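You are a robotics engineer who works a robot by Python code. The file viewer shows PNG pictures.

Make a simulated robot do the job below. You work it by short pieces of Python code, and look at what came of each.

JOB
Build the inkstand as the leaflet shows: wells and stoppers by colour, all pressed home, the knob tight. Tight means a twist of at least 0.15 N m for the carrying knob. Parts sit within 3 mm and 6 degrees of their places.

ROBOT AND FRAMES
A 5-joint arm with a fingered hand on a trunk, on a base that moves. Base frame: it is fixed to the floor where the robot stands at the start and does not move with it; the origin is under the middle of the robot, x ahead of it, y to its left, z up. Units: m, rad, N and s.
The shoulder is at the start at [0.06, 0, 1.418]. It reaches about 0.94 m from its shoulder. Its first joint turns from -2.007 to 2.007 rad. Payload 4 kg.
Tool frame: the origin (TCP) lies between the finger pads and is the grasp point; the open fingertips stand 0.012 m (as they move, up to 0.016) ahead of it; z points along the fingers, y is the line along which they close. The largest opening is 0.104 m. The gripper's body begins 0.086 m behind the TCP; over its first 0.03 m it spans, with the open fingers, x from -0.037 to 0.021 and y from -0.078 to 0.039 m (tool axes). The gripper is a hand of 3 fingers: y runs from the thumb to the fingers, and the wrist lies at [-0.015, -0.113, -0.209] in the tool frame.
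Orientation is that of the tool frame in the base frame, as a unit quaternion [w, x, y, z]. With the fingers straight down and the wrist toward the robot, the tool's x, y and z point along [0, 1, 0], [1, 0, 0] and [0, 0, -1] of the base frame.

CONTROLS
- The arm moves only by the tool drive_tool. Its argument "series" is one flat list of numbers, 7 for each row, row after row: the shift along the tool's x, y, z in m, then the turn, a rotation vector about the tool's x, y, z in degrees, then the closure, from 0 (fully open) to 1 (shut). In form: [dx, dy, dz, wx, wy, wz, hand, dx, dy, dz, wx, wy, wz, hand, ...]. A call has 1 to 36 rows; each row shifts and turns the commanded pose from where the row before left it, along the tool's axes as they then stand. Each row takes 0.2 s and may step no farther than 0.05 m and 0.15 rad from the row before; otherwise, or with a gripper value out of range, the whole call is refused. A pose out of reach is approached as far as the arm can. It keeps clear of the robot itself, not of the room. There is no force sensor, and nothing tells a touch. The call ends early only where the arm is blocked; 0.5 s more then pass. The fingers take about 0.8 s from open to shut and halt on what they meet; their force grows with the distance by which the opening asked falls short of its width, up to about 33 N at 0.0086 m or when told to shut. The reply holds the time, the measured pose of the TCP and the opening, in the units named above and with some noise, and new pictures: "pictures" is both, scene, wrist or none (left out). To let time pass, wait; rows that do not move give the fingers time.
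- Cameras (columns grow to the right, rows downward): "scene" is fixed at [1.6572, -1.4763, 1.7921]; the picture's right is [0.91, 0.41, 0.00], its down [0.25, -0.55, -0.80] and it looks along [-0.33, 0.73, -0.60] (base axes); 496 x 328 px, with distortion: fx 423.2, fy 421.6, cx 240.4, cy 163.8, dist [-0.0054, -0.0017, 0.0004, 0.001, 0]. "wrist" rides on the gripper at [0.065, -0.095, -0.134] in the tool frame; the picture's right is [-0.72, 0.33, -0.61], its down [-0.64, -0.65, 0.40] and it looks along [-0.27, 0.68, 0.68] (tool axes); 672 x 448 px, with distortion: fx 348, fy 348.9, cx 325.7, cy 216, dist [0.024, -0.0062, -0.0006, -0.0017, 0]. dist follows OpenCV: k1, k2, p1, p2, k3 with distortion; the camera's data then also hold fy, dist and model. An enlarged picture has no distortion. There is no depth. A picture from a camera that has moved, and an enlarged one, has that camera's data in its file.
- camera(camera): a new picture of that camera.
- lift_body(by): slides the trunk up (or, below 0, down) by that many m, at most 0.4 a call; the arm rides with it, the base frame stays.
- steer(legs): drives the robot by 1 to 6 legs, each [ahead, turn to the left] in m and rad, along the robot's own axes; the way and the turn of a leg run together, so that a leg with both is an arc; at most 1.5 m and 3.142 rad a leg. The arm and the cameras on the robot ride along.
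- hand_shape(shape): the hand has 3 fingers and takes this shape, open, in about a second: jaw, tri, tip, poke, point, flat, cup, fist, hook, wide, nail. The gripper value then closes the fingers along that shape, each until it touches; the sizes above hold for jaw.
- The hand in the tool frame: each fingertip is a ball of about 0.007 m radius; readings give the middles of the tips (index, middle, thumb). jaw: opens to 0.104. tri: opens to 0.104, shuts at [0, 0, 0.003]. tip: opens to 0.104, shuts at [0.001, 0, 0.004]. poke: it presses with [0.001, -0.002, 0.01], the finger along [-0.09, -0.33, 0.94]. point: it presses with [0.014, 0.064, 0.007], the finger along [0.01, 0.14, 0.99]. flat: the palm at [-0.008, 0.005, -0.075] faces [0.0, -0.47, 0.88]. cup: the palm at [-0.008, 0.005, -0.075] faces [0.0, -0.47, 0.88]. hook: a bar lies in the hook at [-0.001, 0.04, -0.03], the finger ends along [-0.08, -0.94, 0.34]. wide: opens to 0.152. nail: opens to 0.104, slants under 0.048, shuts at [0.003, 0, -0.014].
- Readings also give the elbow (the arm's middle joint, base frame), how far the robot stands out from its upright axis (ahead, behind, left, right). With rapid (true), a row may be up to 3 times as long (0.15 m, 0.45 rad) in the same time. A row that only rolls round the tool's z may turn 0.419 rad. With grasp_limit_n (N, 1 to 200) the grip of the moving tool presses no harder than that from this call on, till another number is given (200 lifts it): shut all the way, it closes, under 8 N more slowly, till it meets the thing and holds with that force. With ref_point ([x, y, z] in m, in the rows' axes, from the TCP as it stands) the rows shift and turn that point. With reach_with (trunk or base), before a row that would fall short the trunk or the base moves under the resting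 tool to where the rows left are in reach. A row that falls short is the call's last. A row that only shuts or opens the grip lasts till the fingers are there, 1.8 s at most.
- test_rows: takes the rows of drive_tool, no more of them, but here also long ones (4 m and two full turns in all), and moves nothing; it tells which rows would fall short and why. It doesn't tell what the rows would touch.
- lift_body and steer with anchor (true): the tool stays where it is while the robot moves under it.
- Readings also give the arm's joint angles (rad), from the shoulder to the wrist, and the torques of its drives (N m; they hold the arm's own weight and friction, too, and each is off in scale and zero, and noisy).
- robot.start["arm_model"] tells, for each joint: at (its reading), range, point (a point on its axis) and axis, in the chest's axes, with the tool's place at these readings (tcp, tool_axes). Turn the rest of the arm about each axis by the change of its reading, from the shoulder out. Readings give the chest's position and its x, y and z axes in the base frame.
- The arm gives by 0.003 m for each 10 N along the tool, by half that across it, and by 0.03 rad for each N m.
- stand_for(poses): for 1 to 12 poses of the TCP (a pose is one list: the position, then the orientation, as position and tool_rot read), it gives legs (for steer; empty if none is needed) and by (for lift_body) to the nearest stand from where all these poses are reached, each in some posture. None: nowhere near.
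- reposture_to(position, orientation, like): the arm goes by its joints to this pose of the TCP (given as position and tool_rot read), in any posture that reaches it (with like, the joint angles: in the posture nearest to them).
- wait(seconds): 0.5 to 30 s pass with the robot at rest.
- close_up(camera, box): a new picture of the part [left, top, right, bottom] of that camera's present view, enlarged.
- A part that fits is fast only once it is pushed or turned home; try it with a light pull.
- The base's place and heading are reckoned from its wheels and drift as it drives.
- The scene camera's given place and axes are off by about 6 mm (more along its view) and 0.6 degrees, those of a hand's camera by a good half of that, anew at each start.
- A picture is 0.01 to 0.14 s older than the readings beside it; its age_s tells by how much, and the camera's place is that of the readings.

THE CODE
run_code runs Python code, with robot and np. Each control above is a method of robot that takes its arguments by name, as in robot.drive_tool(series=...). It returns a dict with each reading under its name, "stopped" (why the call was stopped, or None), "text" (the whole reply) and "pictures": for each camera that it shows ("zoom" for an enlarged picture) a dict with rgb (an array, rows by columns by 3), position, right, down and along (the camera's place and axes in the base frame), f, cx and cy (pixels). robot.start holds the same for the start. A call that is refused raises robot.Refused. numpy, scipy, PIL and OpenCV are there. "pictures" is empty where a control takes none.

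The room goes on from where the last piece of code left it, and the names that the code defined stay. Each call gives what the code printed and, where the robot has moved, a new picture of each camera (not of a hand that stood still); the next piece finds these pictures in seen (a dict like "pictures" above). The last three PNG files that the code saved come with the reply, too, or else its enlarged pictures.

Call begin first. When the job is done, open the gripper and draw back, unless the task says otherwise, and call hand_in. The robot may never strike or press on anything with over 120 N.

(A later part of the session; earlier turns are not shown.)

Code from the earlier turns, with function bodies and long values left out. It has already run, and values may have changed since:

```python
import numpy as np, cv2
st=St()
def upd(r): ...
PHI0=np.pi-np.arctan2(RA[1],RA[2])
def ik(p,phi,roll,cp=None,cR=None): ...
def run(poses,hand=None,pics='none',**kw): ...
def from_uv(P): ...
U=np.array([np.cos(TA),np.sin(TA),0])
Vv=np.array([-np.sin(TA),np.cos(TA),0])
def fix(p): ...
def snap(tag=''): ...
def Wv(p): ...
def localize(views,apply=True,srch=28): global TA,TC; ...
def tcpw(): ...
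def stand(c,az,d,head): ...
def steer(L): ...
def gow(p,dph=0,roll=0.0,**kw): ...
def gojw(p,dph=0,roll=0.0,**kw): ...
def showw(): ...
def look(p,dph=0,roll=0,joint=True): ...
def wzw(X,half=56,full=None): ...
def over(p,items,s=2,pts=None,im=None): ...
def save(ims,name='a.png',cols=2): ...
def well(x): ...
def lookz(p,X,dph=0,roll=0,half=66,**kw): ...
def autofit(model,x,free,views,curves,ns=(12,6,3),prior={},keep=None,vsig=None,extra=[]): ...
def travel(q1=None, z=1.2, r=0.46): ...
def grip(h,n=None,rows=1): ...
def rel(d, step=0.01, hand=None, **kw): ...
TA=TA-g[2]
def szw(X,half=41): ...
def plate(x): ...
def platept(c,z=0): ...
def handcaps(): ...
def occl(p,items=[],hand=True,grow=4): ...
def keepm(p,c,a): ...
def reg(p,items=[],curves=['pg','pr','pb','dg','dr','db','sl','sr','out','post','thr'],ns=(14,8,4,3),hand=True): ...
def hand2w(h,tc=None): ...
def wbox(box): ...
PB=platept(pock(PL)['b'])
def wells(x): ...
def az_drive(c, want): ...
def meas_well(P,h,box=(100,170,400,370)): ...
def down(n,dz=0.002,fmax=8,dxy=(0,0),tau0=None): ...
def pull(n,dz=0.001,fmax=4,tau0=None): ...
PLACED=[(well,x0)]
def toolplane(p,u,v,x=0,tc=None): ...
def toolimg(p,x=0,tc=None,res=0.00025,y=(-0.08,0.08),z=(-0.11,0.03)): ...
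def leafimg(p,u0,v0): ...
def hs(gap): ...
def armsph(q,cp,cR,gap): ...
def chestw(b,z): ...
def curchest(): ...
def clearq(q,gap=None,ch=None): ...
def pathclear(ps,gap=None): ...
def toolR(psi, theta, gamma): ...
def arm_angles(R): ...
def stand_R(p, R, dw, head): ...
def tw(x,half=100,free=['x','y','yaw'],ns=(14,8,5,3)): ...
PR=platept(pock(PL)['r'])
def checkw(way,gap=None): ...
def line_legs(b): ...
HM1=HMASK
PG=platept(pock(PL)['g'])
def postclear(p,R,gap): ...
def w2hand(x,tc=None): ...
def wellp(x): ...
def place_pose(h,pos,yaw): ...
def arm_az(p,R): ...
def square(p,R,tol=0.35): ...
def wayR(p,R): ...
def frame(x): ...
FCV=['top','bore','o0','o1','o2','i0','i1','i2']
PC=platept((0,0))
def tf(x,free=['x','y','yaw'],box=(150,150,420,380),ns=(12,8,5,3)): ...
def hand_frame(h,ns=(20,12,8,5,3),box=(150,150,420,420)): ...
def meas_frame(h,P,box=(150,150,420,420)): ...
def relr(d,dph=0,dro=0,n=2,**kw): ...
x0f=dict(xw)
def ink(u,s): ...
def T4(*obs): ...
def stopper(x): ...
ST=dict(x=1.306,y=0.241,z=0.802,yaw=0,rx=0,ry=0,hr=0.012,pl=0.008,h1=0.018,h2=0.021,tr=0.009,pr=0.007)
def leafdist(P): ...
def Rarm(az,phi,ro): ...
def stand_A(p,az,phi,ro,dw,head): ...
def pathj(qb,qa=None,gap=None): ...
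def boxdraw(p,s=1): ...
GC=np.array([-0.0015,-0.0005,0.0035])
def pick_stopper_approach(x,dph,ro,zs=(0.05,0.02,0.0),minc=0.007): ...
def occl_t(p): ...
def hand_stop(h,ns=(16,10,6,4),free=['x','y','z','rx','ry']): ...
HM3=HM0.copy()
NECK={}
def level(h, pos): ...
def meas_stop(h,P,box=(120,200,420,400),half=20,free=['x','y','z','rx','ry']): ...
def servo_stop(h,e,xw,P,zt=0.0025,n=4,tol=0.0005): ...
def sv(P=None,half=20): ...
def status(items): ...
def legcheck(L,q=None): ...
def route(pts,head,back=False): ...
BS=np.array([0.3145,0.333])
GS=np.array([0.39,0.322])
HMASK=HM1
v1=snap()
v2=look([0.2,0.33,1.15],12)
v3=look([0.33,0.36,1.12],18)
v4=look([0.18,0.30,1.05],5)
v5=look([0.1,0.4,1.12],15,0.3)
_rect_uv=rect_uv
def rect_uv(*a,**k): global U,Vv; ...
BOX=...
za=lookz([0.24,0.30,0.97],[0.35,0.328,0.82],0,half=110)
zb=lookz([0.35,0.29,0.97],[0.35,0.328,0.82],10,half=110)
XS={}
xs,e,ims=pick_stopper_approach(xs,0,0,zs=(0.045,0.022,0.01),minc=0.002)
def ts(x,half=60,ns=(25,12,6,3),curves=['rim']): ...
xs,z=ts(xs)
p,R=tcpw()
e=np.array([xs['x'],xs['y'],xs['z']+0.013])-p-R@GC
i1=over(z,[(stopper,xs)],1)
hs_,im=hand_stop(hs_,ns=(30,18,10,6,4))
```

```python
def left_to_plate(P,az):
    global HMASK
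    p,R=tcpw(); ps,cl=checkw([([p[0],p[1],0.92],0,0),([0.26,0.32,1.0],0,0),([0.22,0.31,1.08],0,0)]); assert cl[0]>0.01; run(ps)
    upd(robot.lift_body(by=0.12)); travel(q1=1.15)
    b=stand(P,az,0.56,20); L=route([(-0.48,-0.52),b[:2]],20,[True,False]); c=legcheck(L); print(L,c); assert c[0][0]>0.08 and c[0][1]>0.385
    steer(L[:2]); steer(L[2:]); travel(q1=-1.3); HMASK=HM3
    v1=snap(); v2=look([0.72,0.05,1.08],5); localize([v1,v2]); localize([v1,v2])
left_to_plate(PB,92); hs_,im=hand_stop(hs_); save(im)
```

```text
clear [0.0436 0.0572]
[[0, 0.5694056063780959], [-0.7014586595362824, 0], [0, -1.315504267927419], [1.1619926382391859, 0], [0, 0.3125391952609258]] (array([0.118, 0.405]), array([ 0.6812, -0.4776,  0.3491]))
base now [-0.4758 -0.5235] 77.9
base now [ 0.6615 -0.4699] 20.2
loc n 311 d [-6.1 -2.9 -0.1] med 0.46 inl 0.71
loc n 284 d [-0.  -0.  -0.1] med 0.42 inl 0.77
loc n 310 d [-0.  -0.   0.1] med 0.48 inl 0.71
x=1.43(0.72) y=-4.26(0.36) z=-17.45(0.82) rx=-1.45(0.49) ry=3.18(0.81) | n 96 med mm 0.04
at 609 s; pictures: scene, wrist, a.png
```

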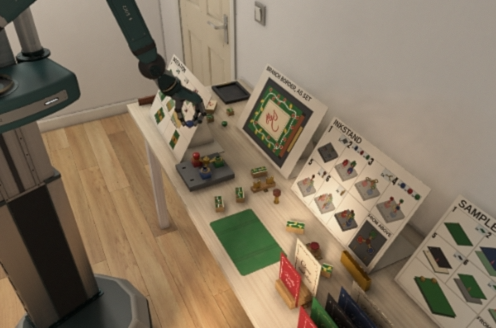

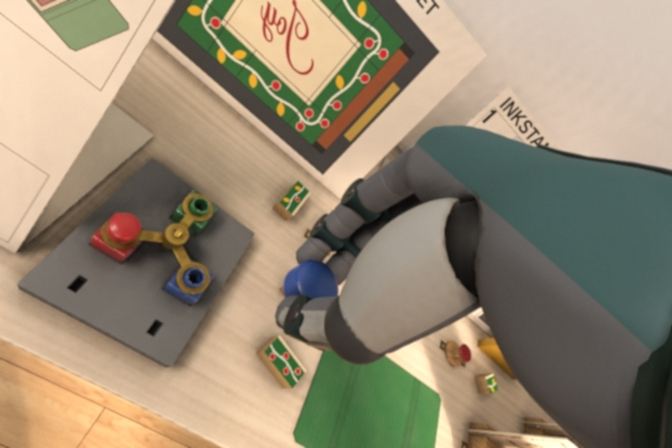

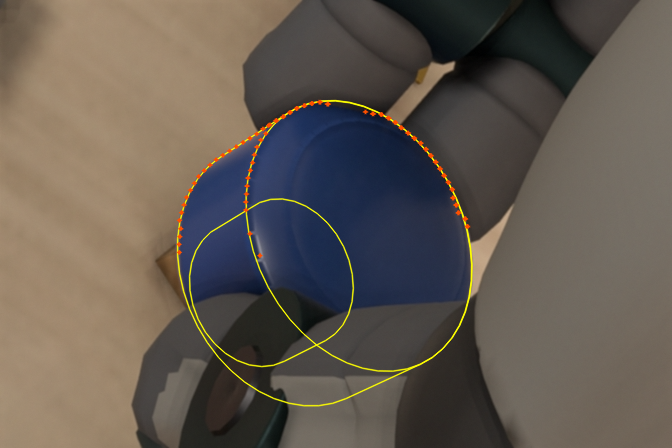

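```python
def necks(keys):
    vw=reg(wbox((20,160,300,360))); vsn=reg(szw(PC+[0,0,0.03],32))
    for k,P_,i in (('b',PB,0),('r',PR,1),('g',PG,2)):
        if k not in keys: continue
        x1,obs=autofit(well,PLACED[i][1],['x','y'],[vw,vsn],['bore'],ns=(5,3)); NECK[k]=np.array([x1['x'],x1['y'],x1['z']+x1['H']]); print(k,(NECK[k]-P_)*1000); PLACED[i]=(well,x1)
necks('bg')
def hover_stop(h,k):
    wy,R=level(h,NECK[k]+[0,0,0.012]); print(wy)
    ps,cl=checkw([(wy[0]+[0.005,-0.01,0.06],*wy[1:]),(wy[0]+[0,0,0.03],*wy[1:]),wy]); assert cl[0]>0.012
    run(ps); upd(robot.wait(seconds=0.5)); showw()
    return meas_stop(h,NECK[k])
hs_,xw,e=hover_stop(hs_,'b')
if np.hypot(*e[:2])<0.004: hs_,xw,e=servo_stop(hs_,e,xw,NECK['b'],zt=0.003)
```

```text
reg off [-2.2 -1.1  0.9] 185
  reg off [ 0.7 -0.1  1.6] 104
x=702.76(0.13) y=102.02(0.15) | n 22 med mm 0.17
b [-0.2024 -0.0699 35.3   ]
x=662.52(0.14) y=171.21(0.15) | n 22 med mm 0.13
g [-0.2173  0.3674 35.3   ]
(array([0.6989, 0.0997, 0.8897]), np.float64(-3.198067303792482), np.float64(0.03915319137260138))
clear [0.1142 0.0753]
tcp [0.6976 0.1004 0.892 ] yaw_y 88.90 z [-0.0238  0.0491 -0.9985] q [-1.23   1.388  1.616 -0.557  0.038] gap 0.0191 tau [ -0.03 -20.63  -4.1   -1.04   0.07] chest z 1.4161
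x=0.45(0.69) y=-4.08(0.38) z=-16.41(0.79) rx=-0.40(0.61) ry=4.56(0.62) | n 107 med mm 0.1
  reg off [-0.  -2.3  0. ] 33
  reg off [ 0.8 -0.1  1.3] 75
wrist only [-1.44 -2.77 15.32] tilt [-1.7  1. ]
x=701.10(0.11) y=98.02(0.11) z=875.80(0.07) rx=-1.70(0.39) ry=1.35(0.36) | n 154 med mm 0.1
REL mm [-1.66 -3.99 15.55]
at 611 s; pictures: scene, wrist, a.png
```

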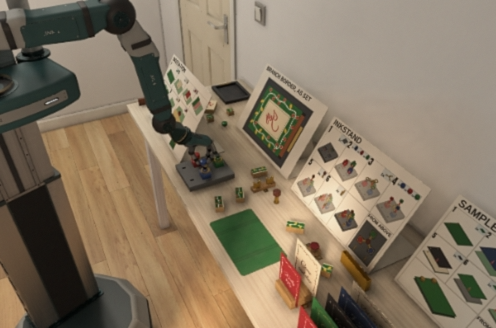

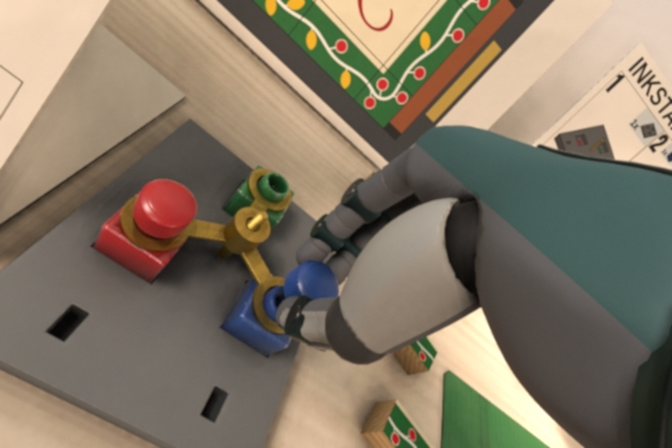

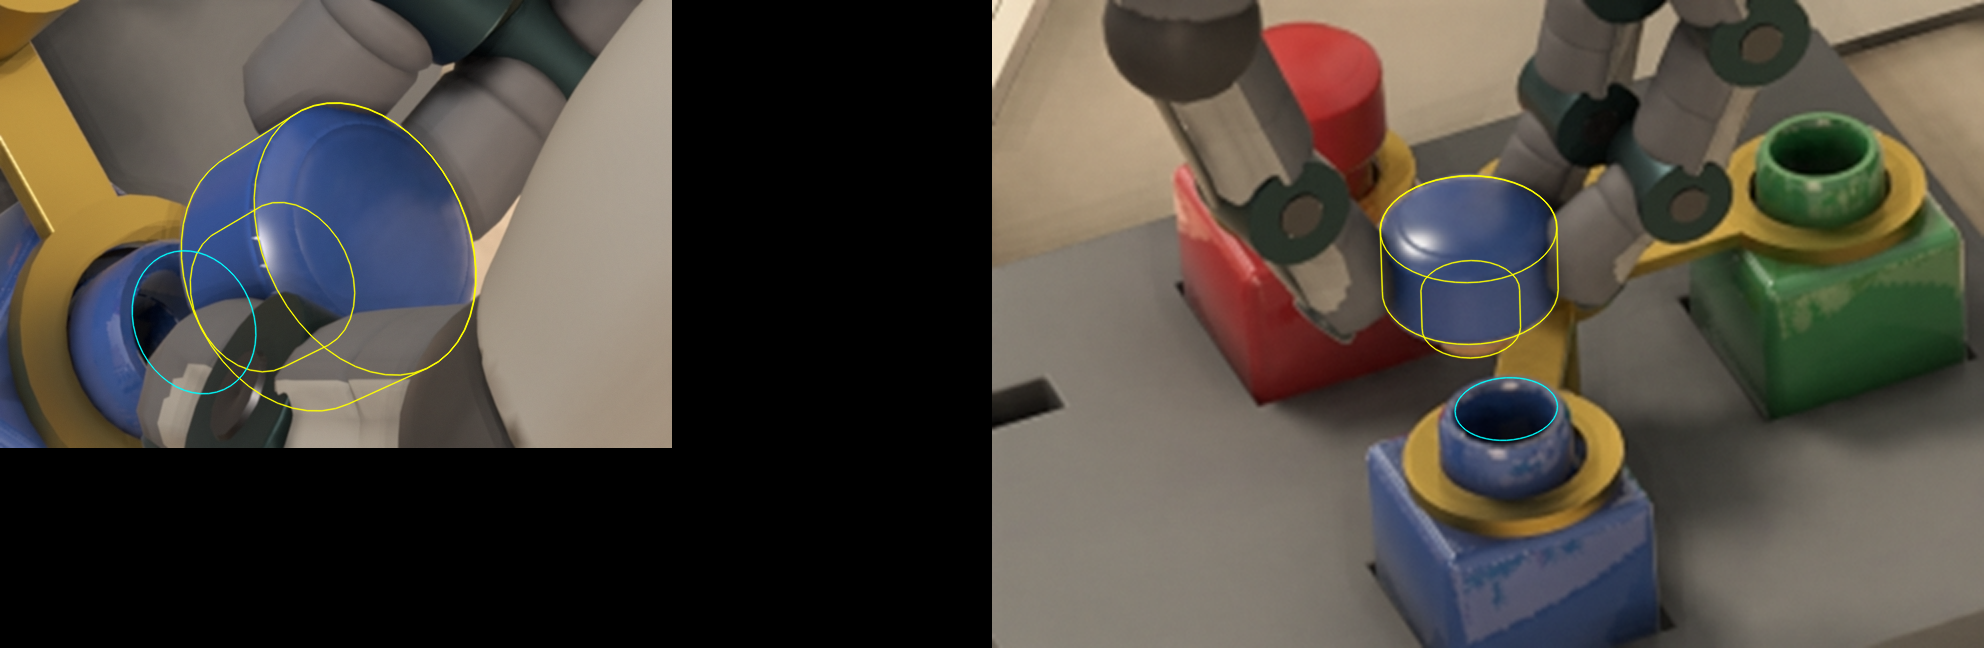

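```python
meas_stop.__defaults__=((0,110,450,448),)+meas_stop.__defaults__[1:]
hs_,xw,e=servo_stop(hs_,e,xw,NECK['b'],zt=0.003)
```

```text
x=-0.44(0.62) y=-3.32(0.33) z=-15.26(0.71) rx=0.85(0.49) ry=4.45(0.59) | n 112 med mm 0.09
  reg off [-0.  -1.8  0.9] 133
  reg off [ 0.8 -0.1  1.2] 73
wrist only [ 0.33 -1.54  4.13] tilt [-0.5  2.2]
x=703.33(0.10) y=101.41(0.12) z=862.52(0.08) rx=-0.12(0.42) ry=1.93(0.34) | n 157 med mm 0.12
REL mm [ 0.57 -0.61  2.28]
x=-1.27(0.63) y=-2.81(0.33) z=-14.46(0.72) rx=0.67(0.51) ry=5.00(0.61) | n 105 med mm 0.07
  reg off [-0.9 -2.5  0.1] 132
  reg off [ 0.7 -0.1  1.2] 73
wrist only [-1.01 -1.72  4.06] tilt [-1.1  2. ]
x=702.96(0.11) y=101.41(0.12) z=863.38(0.08) rx=-0.14(0.45) ry=1.76(0.37) | n 155 med mm 0.13
REL mm [ 0.19 -0.6   3.13]
x=-1.58(0.61) y=-2.66(0.32) z=-14.08(0.70) rx=0.71(0.51) ry=5.10(0.59) | n 105 med mm 0.06
  reg off [-1.  -2.5  0.1] 132
  reg off [ 0.7 -0.1  1.2] 73
wrist only [-1.65 -2.6   4.78] tilt [-1.1  2. ]
x=702.64(0.10) y=101.90(0.13) z=862.88(0.08) rx=-0.31(0.42) ry=1.64(0.36) | n 158 med mm 0.12
REL mm [-0.12 -0.11  2.64]
at 615 s; pictures: scene, wrist, a.png
```

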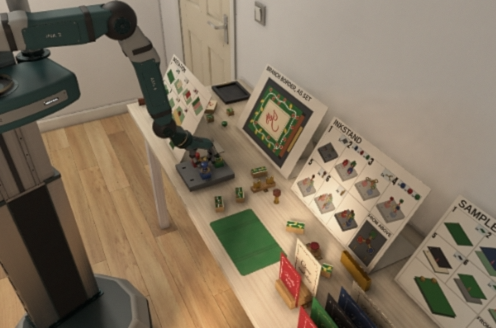

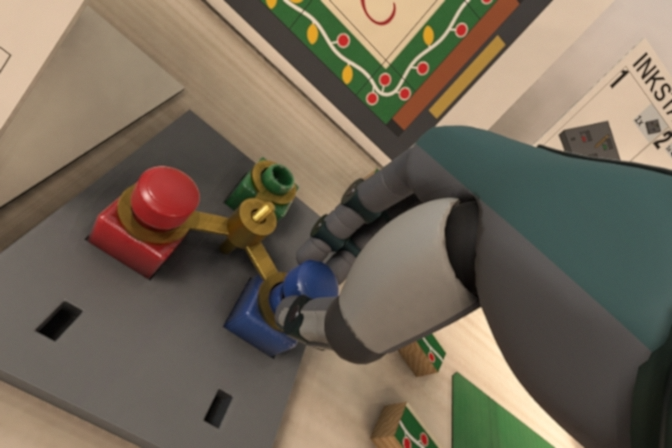

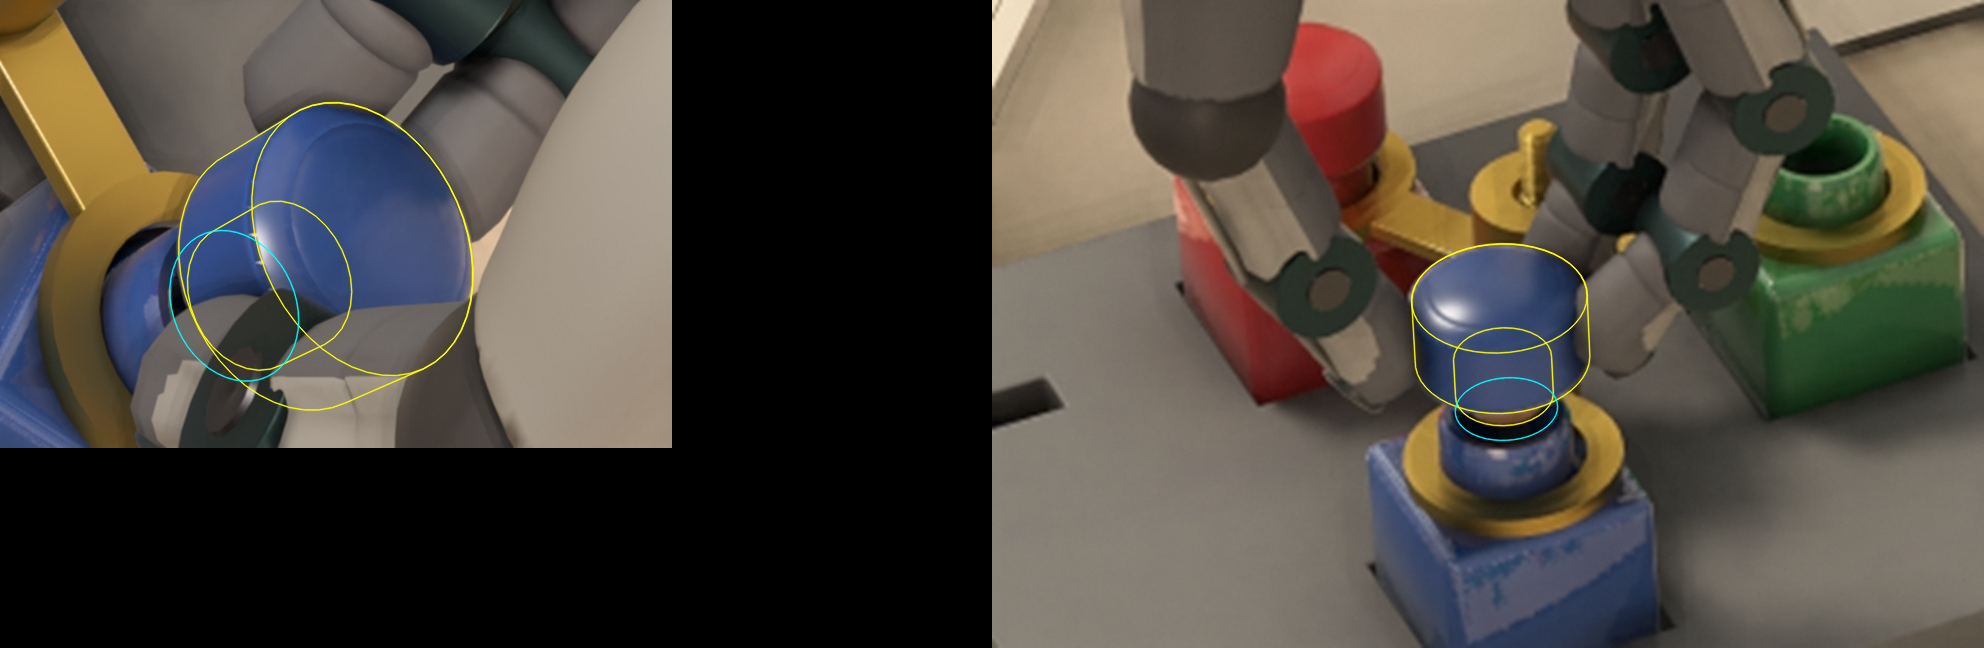

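```python
tau0=down(10,0.0015,fmax=4); upd(robot.wait(seconds=0.5))
hs_,xw,e=meas_stop(hs_,NECK['b'])
def press_pull(k,tau0):
    grip(1.0,18); down(7,0.0015,fmax=14,tau0=tau0); upd(robot.wait(seconds=0.6)); a1=sv(NECK[k])
    grip(1.0,8); zc=None
    for i in range(12):
        rel([0,0,0.0015]); F=(st.tau[1]-tau0[1])/0.56
        if zc is None or F>2: zc=st.p[2]
        print('dz %.1f F %.1f'%((st.p[2]-zc)*1000,F),st.gap)
        if st.p[2]-zc>0.003 or F<-3: break
    upd(robot.wait(seconds=0.5)); a2=sv(NECK[k])
    x0s=dict(ST,x=NECK[k][0],y=NECK[k][1],z=NECK[k][2]-0.007)
    save([over(a,[(stopper,x0s),PLACED['brg'.index(k)]],2) for a in (a1,a2)]); return x0s
if e[2]<-0.006: x0s=press_pull('b',tau0)
```

```text
cmd -1.5 got -2.0 F 0.0 tcp [700.  102.8 877.1] dtau [ 0.21  0.02 -0.13 -0.06 -0.01] gap 0.0191
cmd -3.0 got -3.8 F 0.3 tcp [700.3 102.5 875.3] dtau [ 0.06  0.19 -0.67  0.   -0.04] gap 0.0191
cmd -4.5 got -4.6 F 0.4 tcp [701.  103.2 874.5] dtau [-0.29  0.2  -0.36 -0.01  0.03] gap 0.0191
cmd -6.0 got -6.6 F 0.1 tcp [699.7 102.3 872.5] dtau [-0.47  0.07 -0.75  0.01  0.  ] gap 0.0197
cmd -7.5 got -7.2 F 0.8 tcp [700.4 102.9 871.9] dtau [-0.37  0.47 -0.25 -0.01  0.1 ] gap 0.0197
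cmd -9.0 got -9.5 F -0.2 tcp [699.1 102.2 869.6] dtau [-0.59 -0.1  -0.8  -0.16  0.04] gap 0.0197
cmd -10.5 got -10.8 F 1.3 tcp [700.1 104.6 868.3] dtau [-0.89  0.7  -0.47  0.26  0.02] gap 0.0197
cmd -12.0 got -11.1 F 4.0 tcp [700.3 103.2 868. ] dtau [-0.82  2.23  0.6   0.65 -0.04] gap 0.02
x=-1.79(0.54) y=-3.28(0.29) z=-13.41(0.62) rx=0.29(0.47) ry=6.13(0.56) | n 115 med mm 0.06
  reg off [-0.9 -2.3  0.2] 131
  reg off [ 0.8 -0.1  1.2] 71
wrist only [-0.43 -2.07 -5.59] tilt [-2.2  1.7]
x=702.39(0.10) y=102.32(0.12) z=852.88(0.07) rx=-1.28(0.41) ry=1.13(0.35) | n 158 med mm 0.11
REL mm [-0.38  0.3  -7.37]
cmd -1.5 got -0.2 F 6.5 tcp [700.3 103.2 867.7] dtau [ 0.13  3.59  1.01  0.75 -0.02] gap 0.0185
cmd -3.0 got -0.4 F 9.4 tcp [700.3 103.2 867.5] dtau [ 0.02  5.2   1.06  1.14 -0.11] gap 0.0185
cmd -4.5 got -0.4 F 11.1 tcp [700.4 102.9 867.5] dtau [ 0.18  6.13  1.6   1.42 -0.1 ] gap 0.0186
cmd -6.0 got -0.8 F 14.6 tcp [700.5 102.6 867.1] dtau [ 1.67  8.08  3.54  2.34 -0.2 ] gap 0.0186
dz 0.0 F 9.8 0.0187
dz 0.0 F 6.8 0.0186
dz 0.0 F 2.4 0.0183
dz 1.6 F 0.1 0.0181
dz 1.8 F -1.0 0.0189
dz 3.4 F -0.8 0.0189
at 627 s; pictures: scene, wrist, a.png
```

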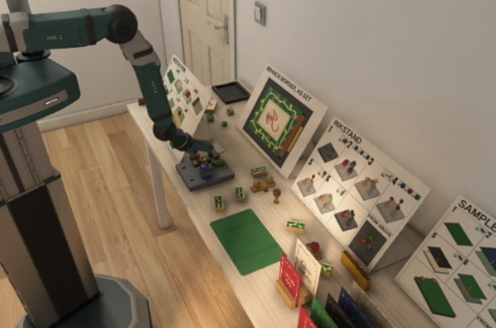

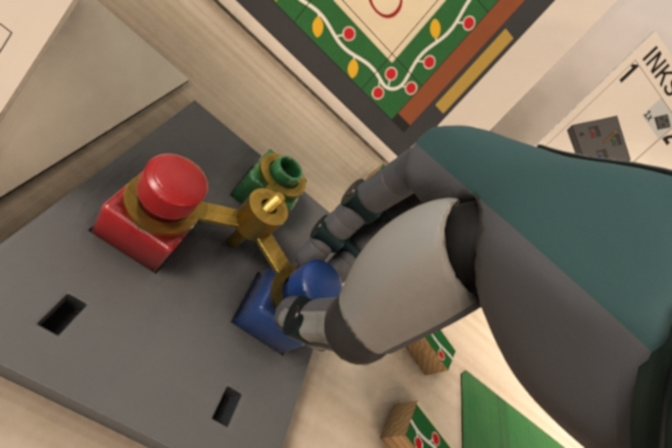

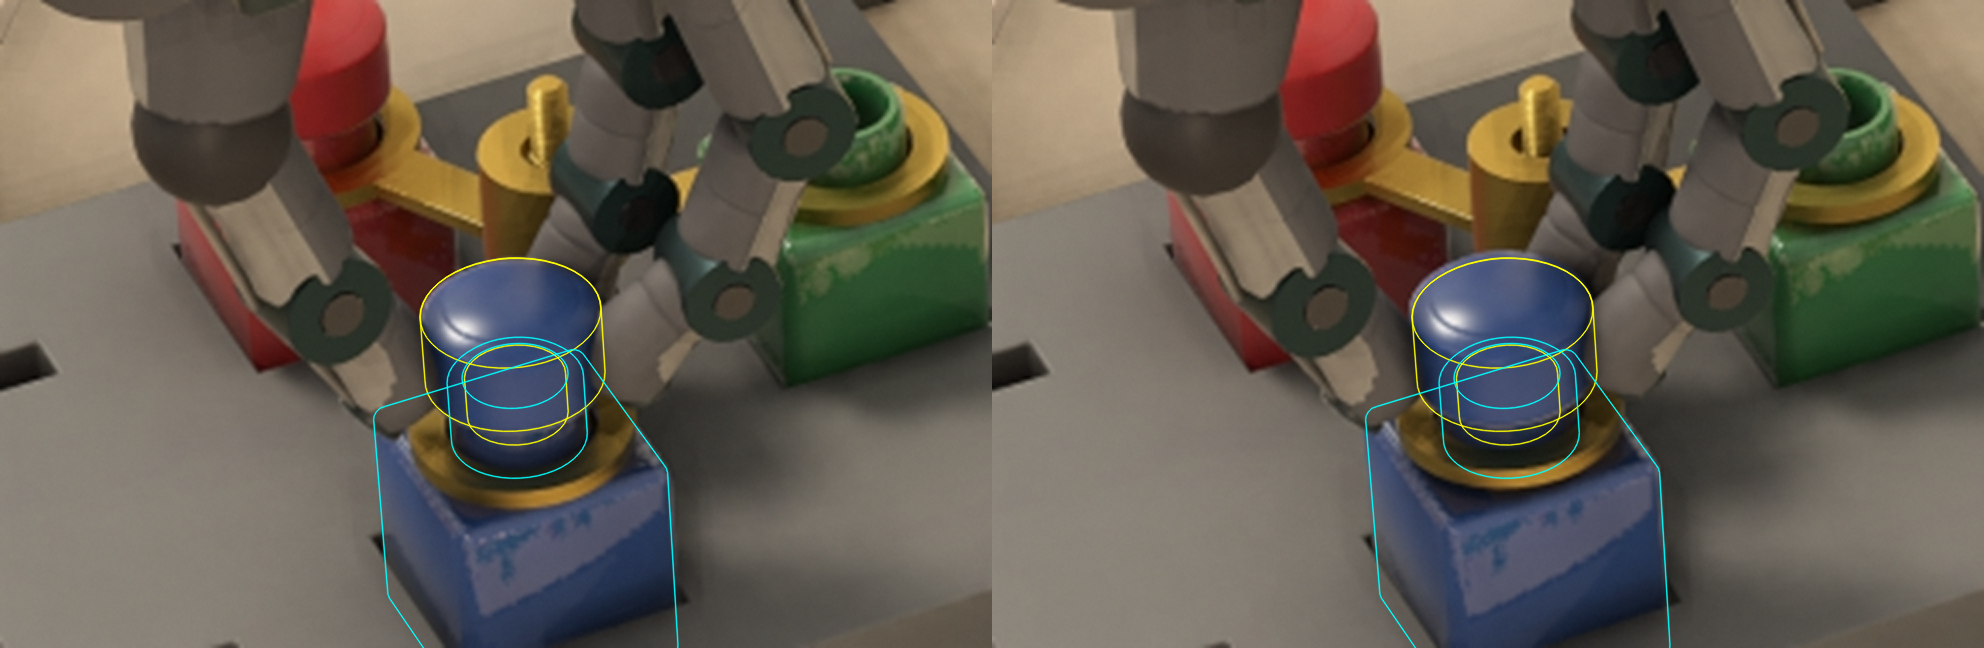

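```python
down(8,0.0015,fmax=5,tau0=tau0); upd(robot.wait(seconds=0.5)); rel([0,0,0.002]); grip(0.67); rel([0,0,0.02],0.005); rel([0.01,-0.01,0.05],0.015)
showw()
vw,vsn,out=status([('frame',frame,x0f,FCV,['x','y','z','yaw','rx','ry']),('blue',stopper,x0s,['rim','head'],['x','y','z','rx','ry'])])
```

```text
cmd -1.5 got -0.7 F 0.2 tcp [700.6 102.4 867.9] dtau [-0.2   0.12 -0.66 -0.05  0.08] gap 0.0176
cmd -3.0 got -2.5 F -1.5 tcp [700.4 104.  866.1] dtau [-0.12 -0.82 -0.31 -0.12  0.  ] gap 0.0176
cmd -4.5 got -2.9 F 3.2 tcp [700.6 104.1 865.7] dtau [ 0.74  1.78  0.14  0.47 -0.06] gap 0.0176
cmd -6.0 got -3.2 F 5.4 tcp [700.8 104.7 865.4] dtau [0.49 2.96 0.81 0.79 0.  ] gap 0.0177
tcp [0.7095 0.0917 0.9345] yaw_y 87.80 z [-0.0188  0.0757 -0.997 ] q [-1.211  1.265  1.758 -0.6    0.037] gap 0.0345 tau [  0.23 -19.72  -4.45  -0.99   0.08] chest z 1.4156
  reg off [-0.6 -0.9  0.4] 150
  reg off [ 0.8 -0.1  1.6] 98
x=662.41(0.06) y=125.17(0.08) z=851.81(0.10) yaw=0.58(0.09) rx=0.11(0.13) ry=0.01(0.17) | n 208 med mm 0.11
    frame shift mm [-1.11  0.44 -0.42]
x=702.32(0.20) y=101.44(0.18) z=853.05(0.14) rx=-3.22(0.56) ry=3.06(0.70) | n 87 med mm 0.11
    blue shift mm [-0.44 -0.58 -0.2 ]
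at 634 s; pictures: scene, wrist, 1015_zoom.png, 1016_zoom.png
```

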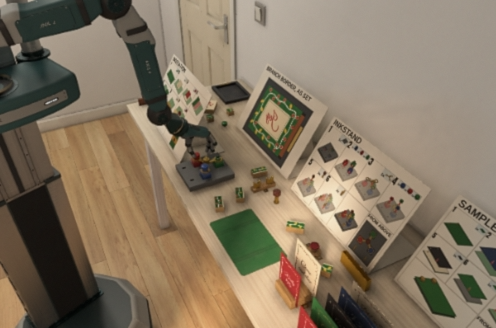

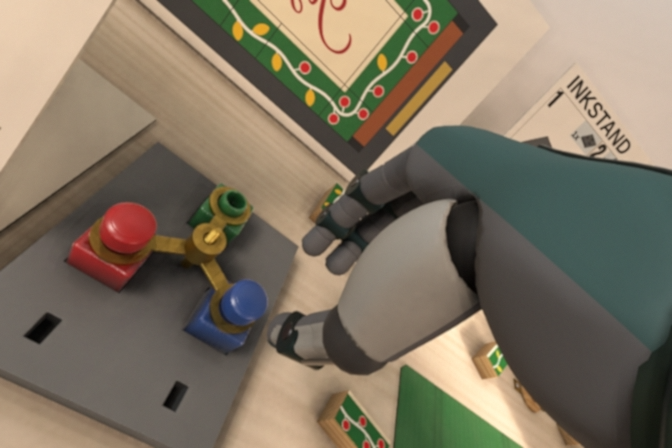

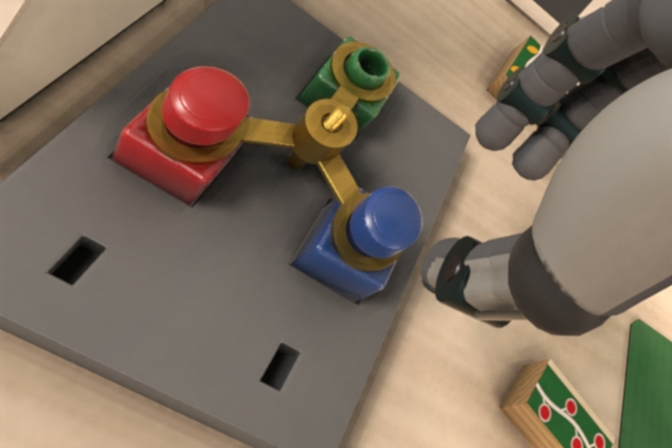

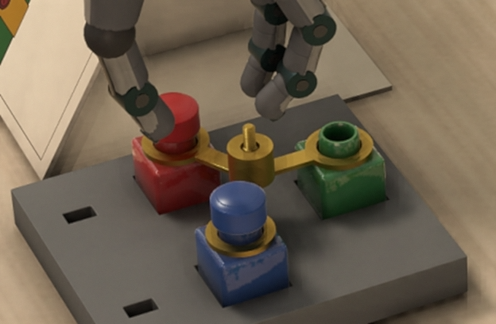

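```python
import inspect,time
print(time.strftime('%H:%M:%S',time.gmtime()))
print(PLACED[-1][1] if isinstance(PLACED[-1],(list,tuple)) else PLACED[-1])
print(out[1])
print(NECK, XS, BS)
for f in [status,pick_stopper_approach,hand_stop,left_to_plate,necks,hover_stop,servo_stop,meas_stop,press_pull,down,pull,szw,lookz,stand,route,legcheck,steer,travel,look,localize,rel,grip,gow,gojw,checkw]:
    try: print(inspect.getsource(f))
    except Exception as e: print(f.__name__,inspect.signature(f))
z=szw([0.703,0.102,0.85],0.035)
```

```text
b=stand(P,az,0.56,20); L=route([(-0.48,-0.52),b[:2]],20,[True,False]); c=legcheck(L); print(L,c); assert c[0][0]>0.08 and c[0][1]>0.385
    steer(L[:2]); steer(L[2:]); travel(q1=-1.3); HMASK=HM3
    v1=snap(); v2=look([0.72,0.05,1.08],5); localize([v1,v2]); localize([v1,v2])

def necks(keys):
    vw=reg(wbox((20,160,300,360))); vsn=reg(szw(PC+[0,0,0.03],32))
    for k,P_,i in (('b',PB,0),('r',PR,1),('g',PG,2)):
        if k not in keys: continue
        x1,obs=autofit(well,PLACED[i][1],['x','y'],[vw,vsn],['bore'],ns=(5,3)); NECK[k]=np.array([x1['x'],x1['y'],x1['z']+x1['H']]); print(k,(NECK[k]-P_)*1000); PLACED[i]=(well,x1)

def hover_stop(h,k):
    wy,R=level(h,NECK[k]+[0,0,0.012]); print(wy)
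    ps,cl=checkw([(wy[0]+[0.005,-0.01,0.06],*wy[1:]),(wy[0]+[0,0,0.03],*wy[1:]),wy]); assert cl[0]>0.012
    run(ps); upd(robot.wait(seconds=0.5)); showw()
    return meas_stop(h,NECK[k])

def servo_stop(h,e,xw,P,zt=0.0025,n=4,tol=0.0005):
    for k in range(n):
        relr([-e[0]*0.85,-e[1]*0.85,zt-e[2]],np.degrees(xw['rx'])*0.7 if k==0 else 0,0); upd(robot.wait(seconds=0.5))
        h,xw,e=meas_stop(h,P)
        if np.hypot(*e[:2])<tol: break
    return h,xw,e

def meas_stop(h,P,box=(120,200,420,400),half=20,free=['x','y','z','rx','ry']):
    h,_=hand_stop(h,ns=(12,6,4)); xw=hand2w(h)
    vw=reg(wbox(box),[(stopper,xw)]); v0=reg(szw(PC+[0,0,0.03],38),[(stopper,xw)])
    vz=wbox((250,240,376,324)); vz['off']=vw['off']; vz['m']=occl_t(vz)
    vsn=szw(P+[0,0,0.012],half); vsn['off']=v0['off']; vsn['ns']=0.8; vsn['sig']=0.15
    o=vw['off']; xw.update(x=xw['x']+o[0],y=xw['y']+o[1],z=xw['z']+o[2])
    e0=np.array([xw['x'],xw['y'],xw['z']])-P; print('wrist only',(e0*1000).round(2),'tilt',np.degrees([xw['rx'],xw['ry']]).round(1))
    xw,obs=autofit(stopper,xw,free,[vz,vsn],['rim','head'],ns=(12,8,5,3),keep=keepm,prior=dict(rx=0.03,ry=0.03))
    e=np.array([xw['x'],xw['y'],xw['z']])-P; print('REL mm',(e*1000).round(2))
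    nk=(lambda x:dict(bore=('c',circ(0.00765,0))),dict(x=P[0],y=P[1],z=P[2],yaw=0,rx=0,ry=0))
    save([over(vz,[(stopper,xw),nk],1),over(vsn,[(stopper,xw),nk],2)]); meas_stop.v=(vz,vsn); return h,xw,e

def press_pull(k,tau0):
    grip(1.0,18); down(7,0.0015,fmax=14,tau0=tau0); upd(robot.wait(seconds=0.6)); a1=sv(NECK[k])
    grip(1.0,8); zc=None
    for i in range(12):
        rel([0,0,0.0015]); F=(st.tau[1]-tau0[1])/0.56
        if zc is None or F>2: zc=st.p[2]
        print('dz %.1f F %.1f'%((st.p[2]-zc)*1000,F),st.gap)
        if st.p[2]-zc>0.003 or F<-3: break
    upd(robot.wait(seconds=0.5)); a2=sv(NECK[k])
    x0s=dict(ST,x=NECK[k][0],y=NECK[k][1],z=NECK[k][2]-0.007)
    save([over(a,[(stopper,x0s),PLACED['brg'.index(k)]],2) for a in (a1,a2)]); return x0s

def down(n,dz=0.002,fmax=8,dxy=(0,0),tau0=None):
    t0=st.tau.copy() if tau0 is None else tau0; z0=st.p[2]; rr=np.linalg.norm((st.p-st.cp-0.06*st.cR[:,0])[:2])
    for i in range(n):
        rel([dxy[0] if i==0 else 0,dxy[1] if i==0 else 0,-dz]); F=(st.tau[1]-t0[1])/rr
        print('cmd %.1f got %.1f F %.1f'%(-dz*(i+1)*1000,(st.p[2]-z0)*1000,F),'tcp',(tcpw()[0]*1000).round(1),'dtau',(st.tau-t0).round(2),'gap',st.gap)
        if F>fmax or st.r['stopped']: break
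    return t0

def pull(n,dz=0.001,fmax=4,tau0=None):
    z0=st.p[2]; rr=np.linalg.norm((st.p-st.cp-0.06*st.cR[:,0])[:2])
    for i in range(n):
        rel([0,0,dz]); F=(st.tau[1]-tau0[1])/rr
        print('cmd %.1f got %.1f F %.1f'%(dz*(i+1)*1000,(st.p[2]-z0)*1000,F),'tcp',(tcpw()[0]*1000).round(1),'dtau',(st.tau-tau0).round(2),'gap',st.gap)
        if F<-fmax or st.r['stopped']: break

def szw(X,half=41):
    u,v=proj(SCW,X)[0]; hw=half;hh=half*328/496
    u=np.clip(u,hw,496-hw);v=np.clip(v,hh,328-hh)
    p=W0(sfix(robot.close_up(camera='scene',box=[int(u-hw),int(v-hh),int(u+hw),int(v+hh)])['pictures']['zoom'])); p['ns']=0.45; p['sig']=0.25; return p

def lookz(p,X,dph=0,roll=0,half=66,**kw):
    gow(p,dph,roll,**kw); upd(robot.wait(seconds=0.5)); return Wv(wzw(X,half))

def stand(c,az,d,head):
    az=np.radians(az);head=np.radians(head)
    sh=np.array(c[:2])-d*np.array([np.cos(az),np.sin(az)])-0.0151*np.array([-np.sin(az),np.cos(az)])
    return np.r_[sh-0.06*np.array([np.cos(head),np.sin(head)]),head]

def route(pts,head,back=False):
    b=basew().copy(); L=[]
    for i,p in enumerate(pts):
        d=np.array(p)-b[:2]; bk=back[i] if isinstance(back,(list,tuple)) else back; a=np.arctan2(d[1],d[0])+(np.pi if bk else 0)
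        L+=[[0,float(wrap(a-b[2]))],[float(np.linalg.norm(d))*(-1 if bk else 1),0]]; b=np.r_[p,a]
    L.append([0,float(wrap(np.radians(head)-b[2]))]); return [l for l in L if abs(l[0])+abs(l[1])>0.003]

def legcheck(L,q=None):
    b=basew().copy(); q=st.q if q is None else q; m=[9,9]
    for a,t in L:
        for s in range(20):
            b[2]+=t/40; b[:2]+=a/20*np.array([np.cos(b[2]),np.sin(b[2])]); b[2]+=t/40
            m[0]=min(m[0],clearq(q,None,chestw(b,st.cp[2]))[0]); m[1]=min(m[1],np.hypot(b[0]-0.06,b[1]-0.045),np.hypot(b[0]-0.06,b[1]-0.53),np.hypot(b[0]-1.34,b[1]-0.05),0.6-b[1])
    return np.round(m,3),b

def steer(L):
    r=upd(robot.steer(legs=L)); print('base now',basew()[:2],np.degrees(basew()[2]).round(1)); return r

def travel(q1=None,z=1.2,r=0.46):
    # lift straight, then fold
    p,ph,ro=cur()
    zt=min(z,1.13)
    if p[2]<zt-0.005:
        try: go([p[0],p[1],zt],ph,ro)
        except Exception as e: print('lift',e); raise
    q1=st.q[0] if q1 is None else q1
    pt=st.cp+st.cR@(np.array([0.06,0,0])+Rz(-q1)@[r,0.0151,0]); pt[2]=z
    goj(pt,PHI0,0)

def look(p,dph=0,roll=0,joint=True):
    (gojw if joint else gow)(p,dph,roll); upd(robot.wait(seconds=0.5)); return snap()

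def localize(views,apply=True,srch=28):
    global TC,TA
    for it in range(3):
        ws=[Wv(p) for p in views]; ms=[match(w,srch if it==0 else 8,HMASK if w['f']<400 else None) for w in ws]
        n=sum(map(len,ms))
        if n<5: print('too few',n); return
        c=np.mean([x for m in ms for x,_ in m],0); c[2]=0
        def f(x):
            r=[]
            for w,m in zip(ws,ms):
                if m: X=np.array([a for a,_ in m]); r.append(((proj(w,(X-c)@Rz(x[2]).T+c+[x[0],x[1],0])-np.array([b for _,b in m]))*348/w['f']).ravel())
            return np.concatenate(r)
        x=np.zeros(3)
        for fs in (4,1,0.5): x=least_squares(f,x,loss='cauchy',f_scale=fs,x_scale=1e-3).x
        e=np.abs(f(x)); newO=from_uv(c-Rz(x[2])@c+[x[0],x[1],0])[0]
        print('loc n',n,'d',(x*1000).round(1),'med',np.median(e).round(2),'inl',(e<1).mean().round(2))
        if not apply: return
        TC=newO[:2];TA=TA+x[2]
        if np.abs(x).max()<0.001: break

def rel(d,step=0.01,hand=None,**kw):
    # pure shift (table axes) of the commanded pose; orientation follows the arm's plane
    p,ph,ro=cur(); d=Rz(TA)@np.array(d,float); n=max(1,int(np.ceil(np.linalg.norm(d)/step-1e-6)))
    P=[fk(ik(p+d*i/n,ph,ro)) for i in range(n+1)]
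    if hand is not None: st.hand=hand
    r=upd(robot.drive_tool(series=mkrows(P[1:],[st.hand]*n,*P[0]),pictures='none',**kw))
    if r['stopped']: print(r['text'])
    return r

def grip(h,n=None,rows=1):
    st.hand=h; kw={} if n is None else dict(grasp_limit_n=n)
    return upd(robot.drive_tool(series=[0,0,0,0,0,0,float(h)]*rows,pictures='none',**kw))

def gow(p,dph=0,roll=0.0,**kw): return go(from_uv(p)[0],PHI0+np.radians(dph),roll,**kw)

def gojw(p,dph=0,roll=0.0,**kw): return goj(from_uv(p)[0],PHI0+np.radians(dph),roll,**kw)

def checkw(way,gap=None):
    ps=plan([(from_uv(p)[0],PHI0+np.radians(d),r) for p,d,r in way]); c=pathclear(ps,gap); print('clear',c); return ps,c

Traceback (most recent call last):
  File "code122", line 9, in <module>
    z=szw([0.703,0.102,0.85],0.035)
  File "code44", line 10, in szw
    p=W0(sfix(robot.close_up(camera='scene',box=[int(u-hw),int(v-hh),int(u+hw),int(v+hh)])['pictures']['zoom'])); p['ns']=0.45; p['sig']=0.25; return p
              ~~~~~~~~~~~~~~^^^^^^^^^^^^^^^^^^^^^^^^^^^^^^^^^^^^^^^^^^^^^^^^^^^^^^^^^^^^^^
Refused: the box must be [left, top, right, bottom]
at 634 s; pictures: none, as the robot has not moved
```

```python
print({k:round(float(v),4) for k,v in PLACED[-1][1].items()})
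print({k:round(float(v),4) for k,v in out[1][1].items()})
print(NECK, XS, BS)
z=szw([0.703,0.102,0.85],16);z2=szw([0.623,0.102,0.85],16)
```

```text
{'x': 0.6231, 'y': 0.1007, 'z': 0.8533, 'yaw': 0.0, 'rx': -0.0262, 'ry': 0.0037, 'hr': 0.013, 'pl': 0.007, 'h1': 0.0185, 'h2': 0.0212, 'tr': 0.0095, 'pr': 0.0073}
{'x': 0.7023, 'y': 0.1014, 'z': 0.853, 'yaw': 0.0, 'rx': -0.0562, 'ry': 0.0533, 'hr': 0.013, 'pl': 0.007, 'h1': 0.0185, 'h2': 0.0212, 'tr': 0.0095, 'pr': 0.0073}
{'b': array([0.7028, 0.102 , 0.8602]), 'r': array([0.6235, 0.1019, 0.8602]), 'g': array([0.6625, 0.1712, 0.8602])} {'b': {'x': np.float64(0.3174754829710211), 'y': np.float64(0.3326527927764966), 'z': 0.8017, 'yaw': 0, 'rx': 0, 'ry': 0, 'hr': 0.013, 'pl': 0.007, 'h1': 0.0185, 'h2': 0.0212, 'tr': 0.0095, 'pr': 0.0073}, 'g': {'x': np.float64(0.3935553602765468), 'y': np.float64(0.32163106357225213), 'z': 0.8017, 'yaw': 0, 'rx': 0, 'ry': 0, 'hr': 0.013, 'pl': 0.007, 'h1': 0.0185, 'h2': 0.0212, 'tr': 0.0095, 'pr': 0.0073}} [0.3145 0.333 ]
at 634 s; pictures: 1018_zoom.png, 1019_zoom.png
```

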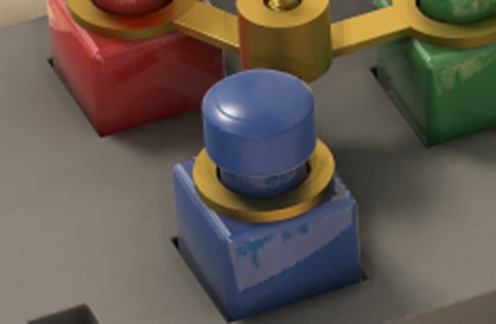

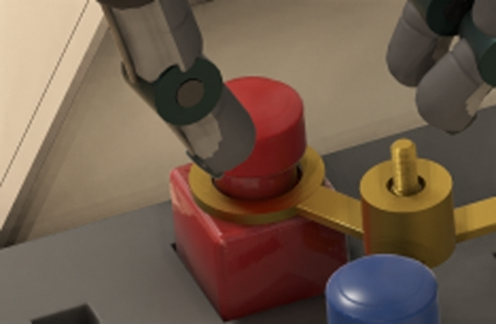

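```python
PLACED.append(out[1])
gow([0.66,0.03,1.05]); gojw([0.68,0.0,1.2]); travel(q1=1.15)
bL=stand(BS,11,0.62,45); L=route([(-0.48,-0.52),bL[:2]],45,[True,False]); c=legcheck(L); print(L,c)
assert c[0][0]>0.08 and c[0][1]>0.385
steer(L[:2]); steer(L[2:]); HMASK=HM1; travel(q1=0.55)
v1=snap(); v2=look([0.2,0.33,1.15],12); localize([v1,v2]); localize([v1,v2]); showw()
```

```text
[[0, -0.3067446963915197], [-1.1490298254224776, 0], [0, 1.311981665708351], [0.6930763953938979, 0], [0, -0.5726425836142441]] (array([0.119, 0.409]), array([-0.3337,  0.1574,  0.7854]))
base now [-0.5046 -0.5446] 4.5
base now [-0.3908  0.1339] 47.8
loc n 161 d [-7.5  5.5 18.9] med 0.28 inl 0.98
loc n 249 d [ 0.1 -0.  -0.1] med 0.27 inl 1.0
loc n 252 d [-0. -0.  0.] med 0.28 inl 0.99
tcp [0.2066 0.333  1.1486] yaw_y 12.88 z [-0.2042 -0.0426 -0.978 ] q [0.585 0.756 1.742 0.209 0.007] gap 0.0345 tau [ -0.23 -20.1   -7.83  -0.81   0.1 ] chest z 1.415
at 664 s; pictures: scene, wrist
```

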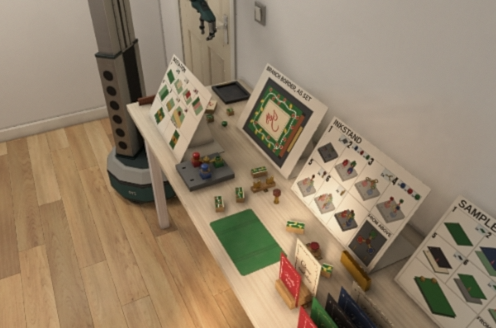

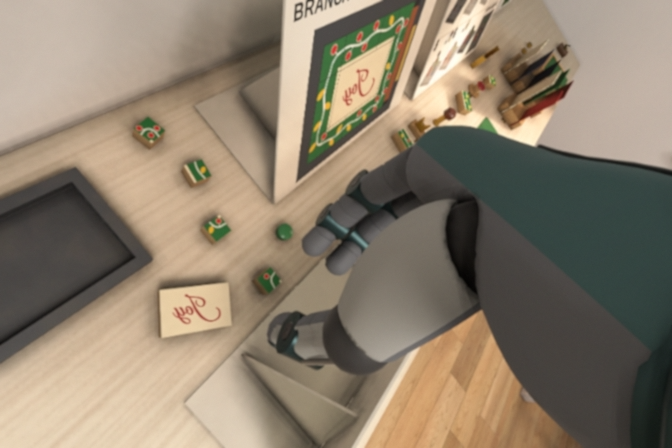

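```python
gow([0.2,0.32,1.12],5); upd(robot.lift_body(by=-0.12)); grip(0.6);grip(0.68)
xs=dict(XS['g'])
ps,cl=checkw([([0.28,0.32,1.02],0,0),([xs['x']-0.01,xs['y'],0.92],0,0),([xs['x'],xs['y'],0.815],0,0)])
ps,cl=checkw([([0.28,0.32,1.02],0,0),([xs['x']-0.01,xs['y'],0.92],0,0)]); assert cl[0]>0.012
run(ps); upd(robot.wait(seconds=0.5)); showw()
xs,z=ts(xs); save([over(z,[(stopper,xs)],1)])
```

```text
clear [0.0194 0.    ]
clear [0.05  0.105]
tcp [0.3817 0.3238 0.9214] yaw_y 9.10 z [ 0.0034  0.0029 -1.    ] q [0.651 1.332 0.974 0.187 0.003] gap 0.0349 tau [  0.15 -25.59  -8.93  -1.14   0.08] chest z 1.2975
x=390.78(0.05) y=322.00(0.05) | n 79 med mm 0.06
at 671 s; pictures: scene, wrist, a.png
```

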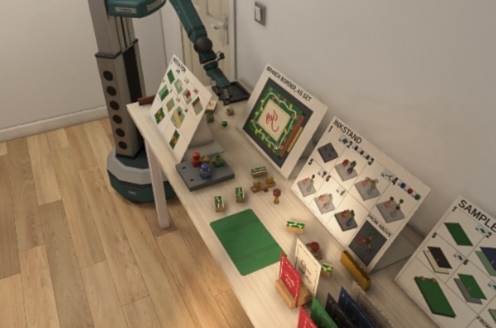

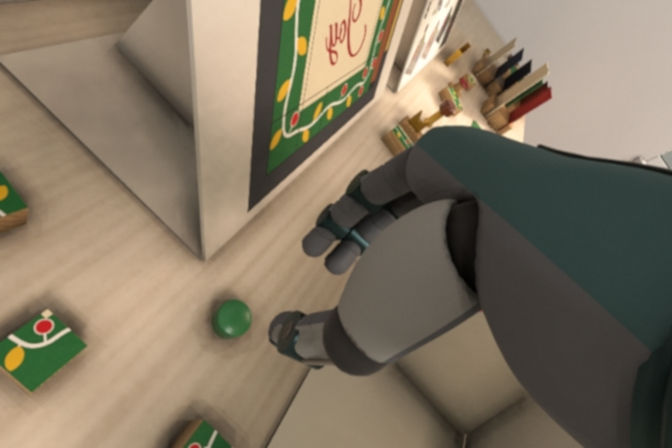

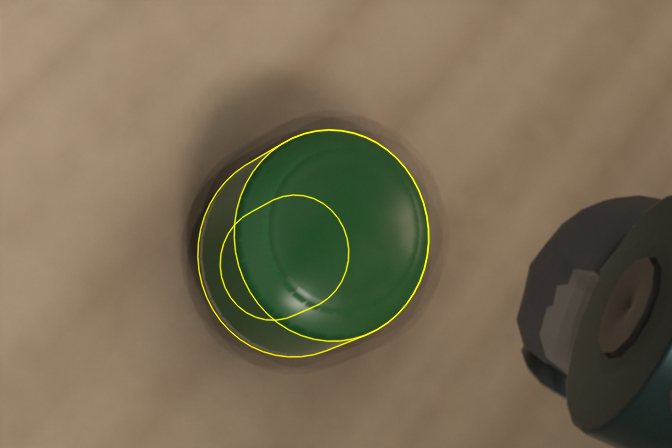

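```python
xs,e,ims=pick_stopper_approach(xs,0,0,zs=(0.045,0.022,0.01)); showw(); save([ims[-1]])
```

```text
clear [0.0393 0.0482]
x=391.19(0.05) y=321.98(0.06) | n 66 med mm 0.05
off mm [  1.5   0.2 -43.5] tau [  0.4  -25.87  -8.82  -1.12  -0.01]
clear [0.0295 0.0252]
x=390.92(0.06) y=321.36(0.06) | n 66 med mm 0.03
off mm [ -2.3  -0.  -24.2] tau [ -0.03 -25.85  -9.56  -1.03   0.05]
clear [0.0235 0.0131]
x=391.73(0.06) y=321.95(0.06) | n 68 med mm 0.04
off mm [ -0.    0.9 -10. ] tau [  0.35 -25.66  -9.17  -1.09   0.01]
tcp [0.392  0.3227 0.8282] yaw_y 9.10 z [ 0.0018 -0.0008 -1.    ] q [0.654 1.663 0.578 0.253 0.   ] gap 0.0349 tau [  0.35 -25.66  -9.17  -1.09   0.01] chest z 1.2975
at 676 s; pictures: scene, wrist, a.png
```

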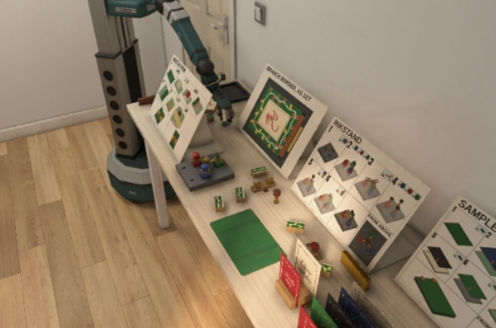

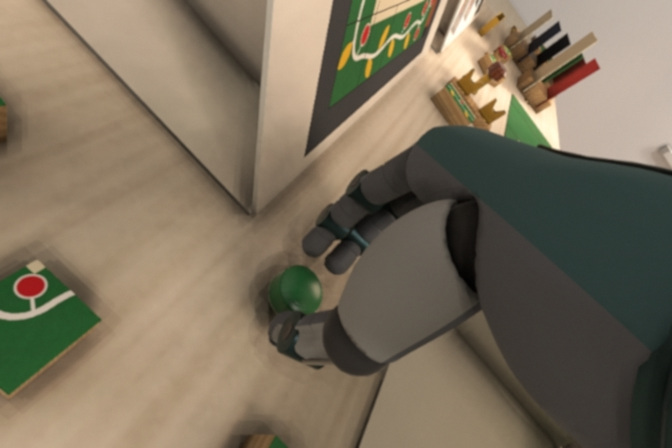

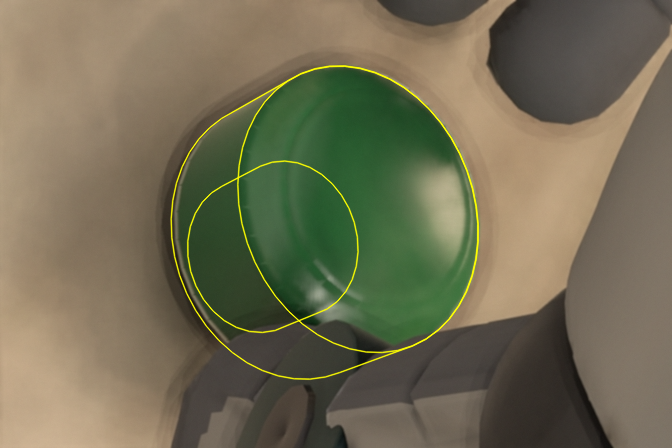

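```python
t0=st.tau.copy()
rel([0,0.0005,-0.0105],0.004); upd(robot.wait(seconds=0.5)); xs,z=ts(xs); p,R=tcpw(); e=np.array([xs['x'],xs['y'],xs['z']+0.013])-(p+R@GC); print(e*1000,st.tau-t0)
assert np.abs(e).max()<0.003
hs_=w2hand(xs);hs_['yaw']=0; print({k:round(float(v),4) for k,v in hs_.items()})
grip(1.0,10); print(st.gap); rel([0,0,0.02],0.005); rel([-0.005,0,0.04],0.01); upd(robot.wait(seconds=0.5)); showw()
hs_,im=hand_stop(hs_,ns=(30,18,10,6,4)); save([over(z,[(stopper,xs)],1),im])
```

```text
x=392.12(0.06) y=320.32(0.08) | n 60 med mm 0.07
[ 2.4931 -2.1014  0.9031] [ 0.06  0.58 -0.88  0.1   0.07]
{'x': 0.0016, 'y': -0.004, 'z': -0.0156, 'yaw': 0.0, 'rx': -0.0017, 'ry': 0.0011, 'hr': 0.013, 'pl': 0.007, 'h1': 0.0185, 'h2': 0.0212, 'tr': 0.0095, 'pr': 0.0073}
0.0219
tcp [0.3858 0.3221 0.8781] yaw_y 9.17 z [ 0.0008  0.0018 -1.    ] q [0.653 1.464 0.838 0.192 0.002] gap 0.02 tau [ -0.31 -25.16  -9.38  -0.97   0.05] chest z 1.2975
x=-0.16(0.47) y=-2.67(0.28) z=-15.40(0.53) rx=0.36(0.50) ry=2.51(0.54) | n 135 med mm 0.07
at 682 s; pictures: scene, wrist, a.png
```

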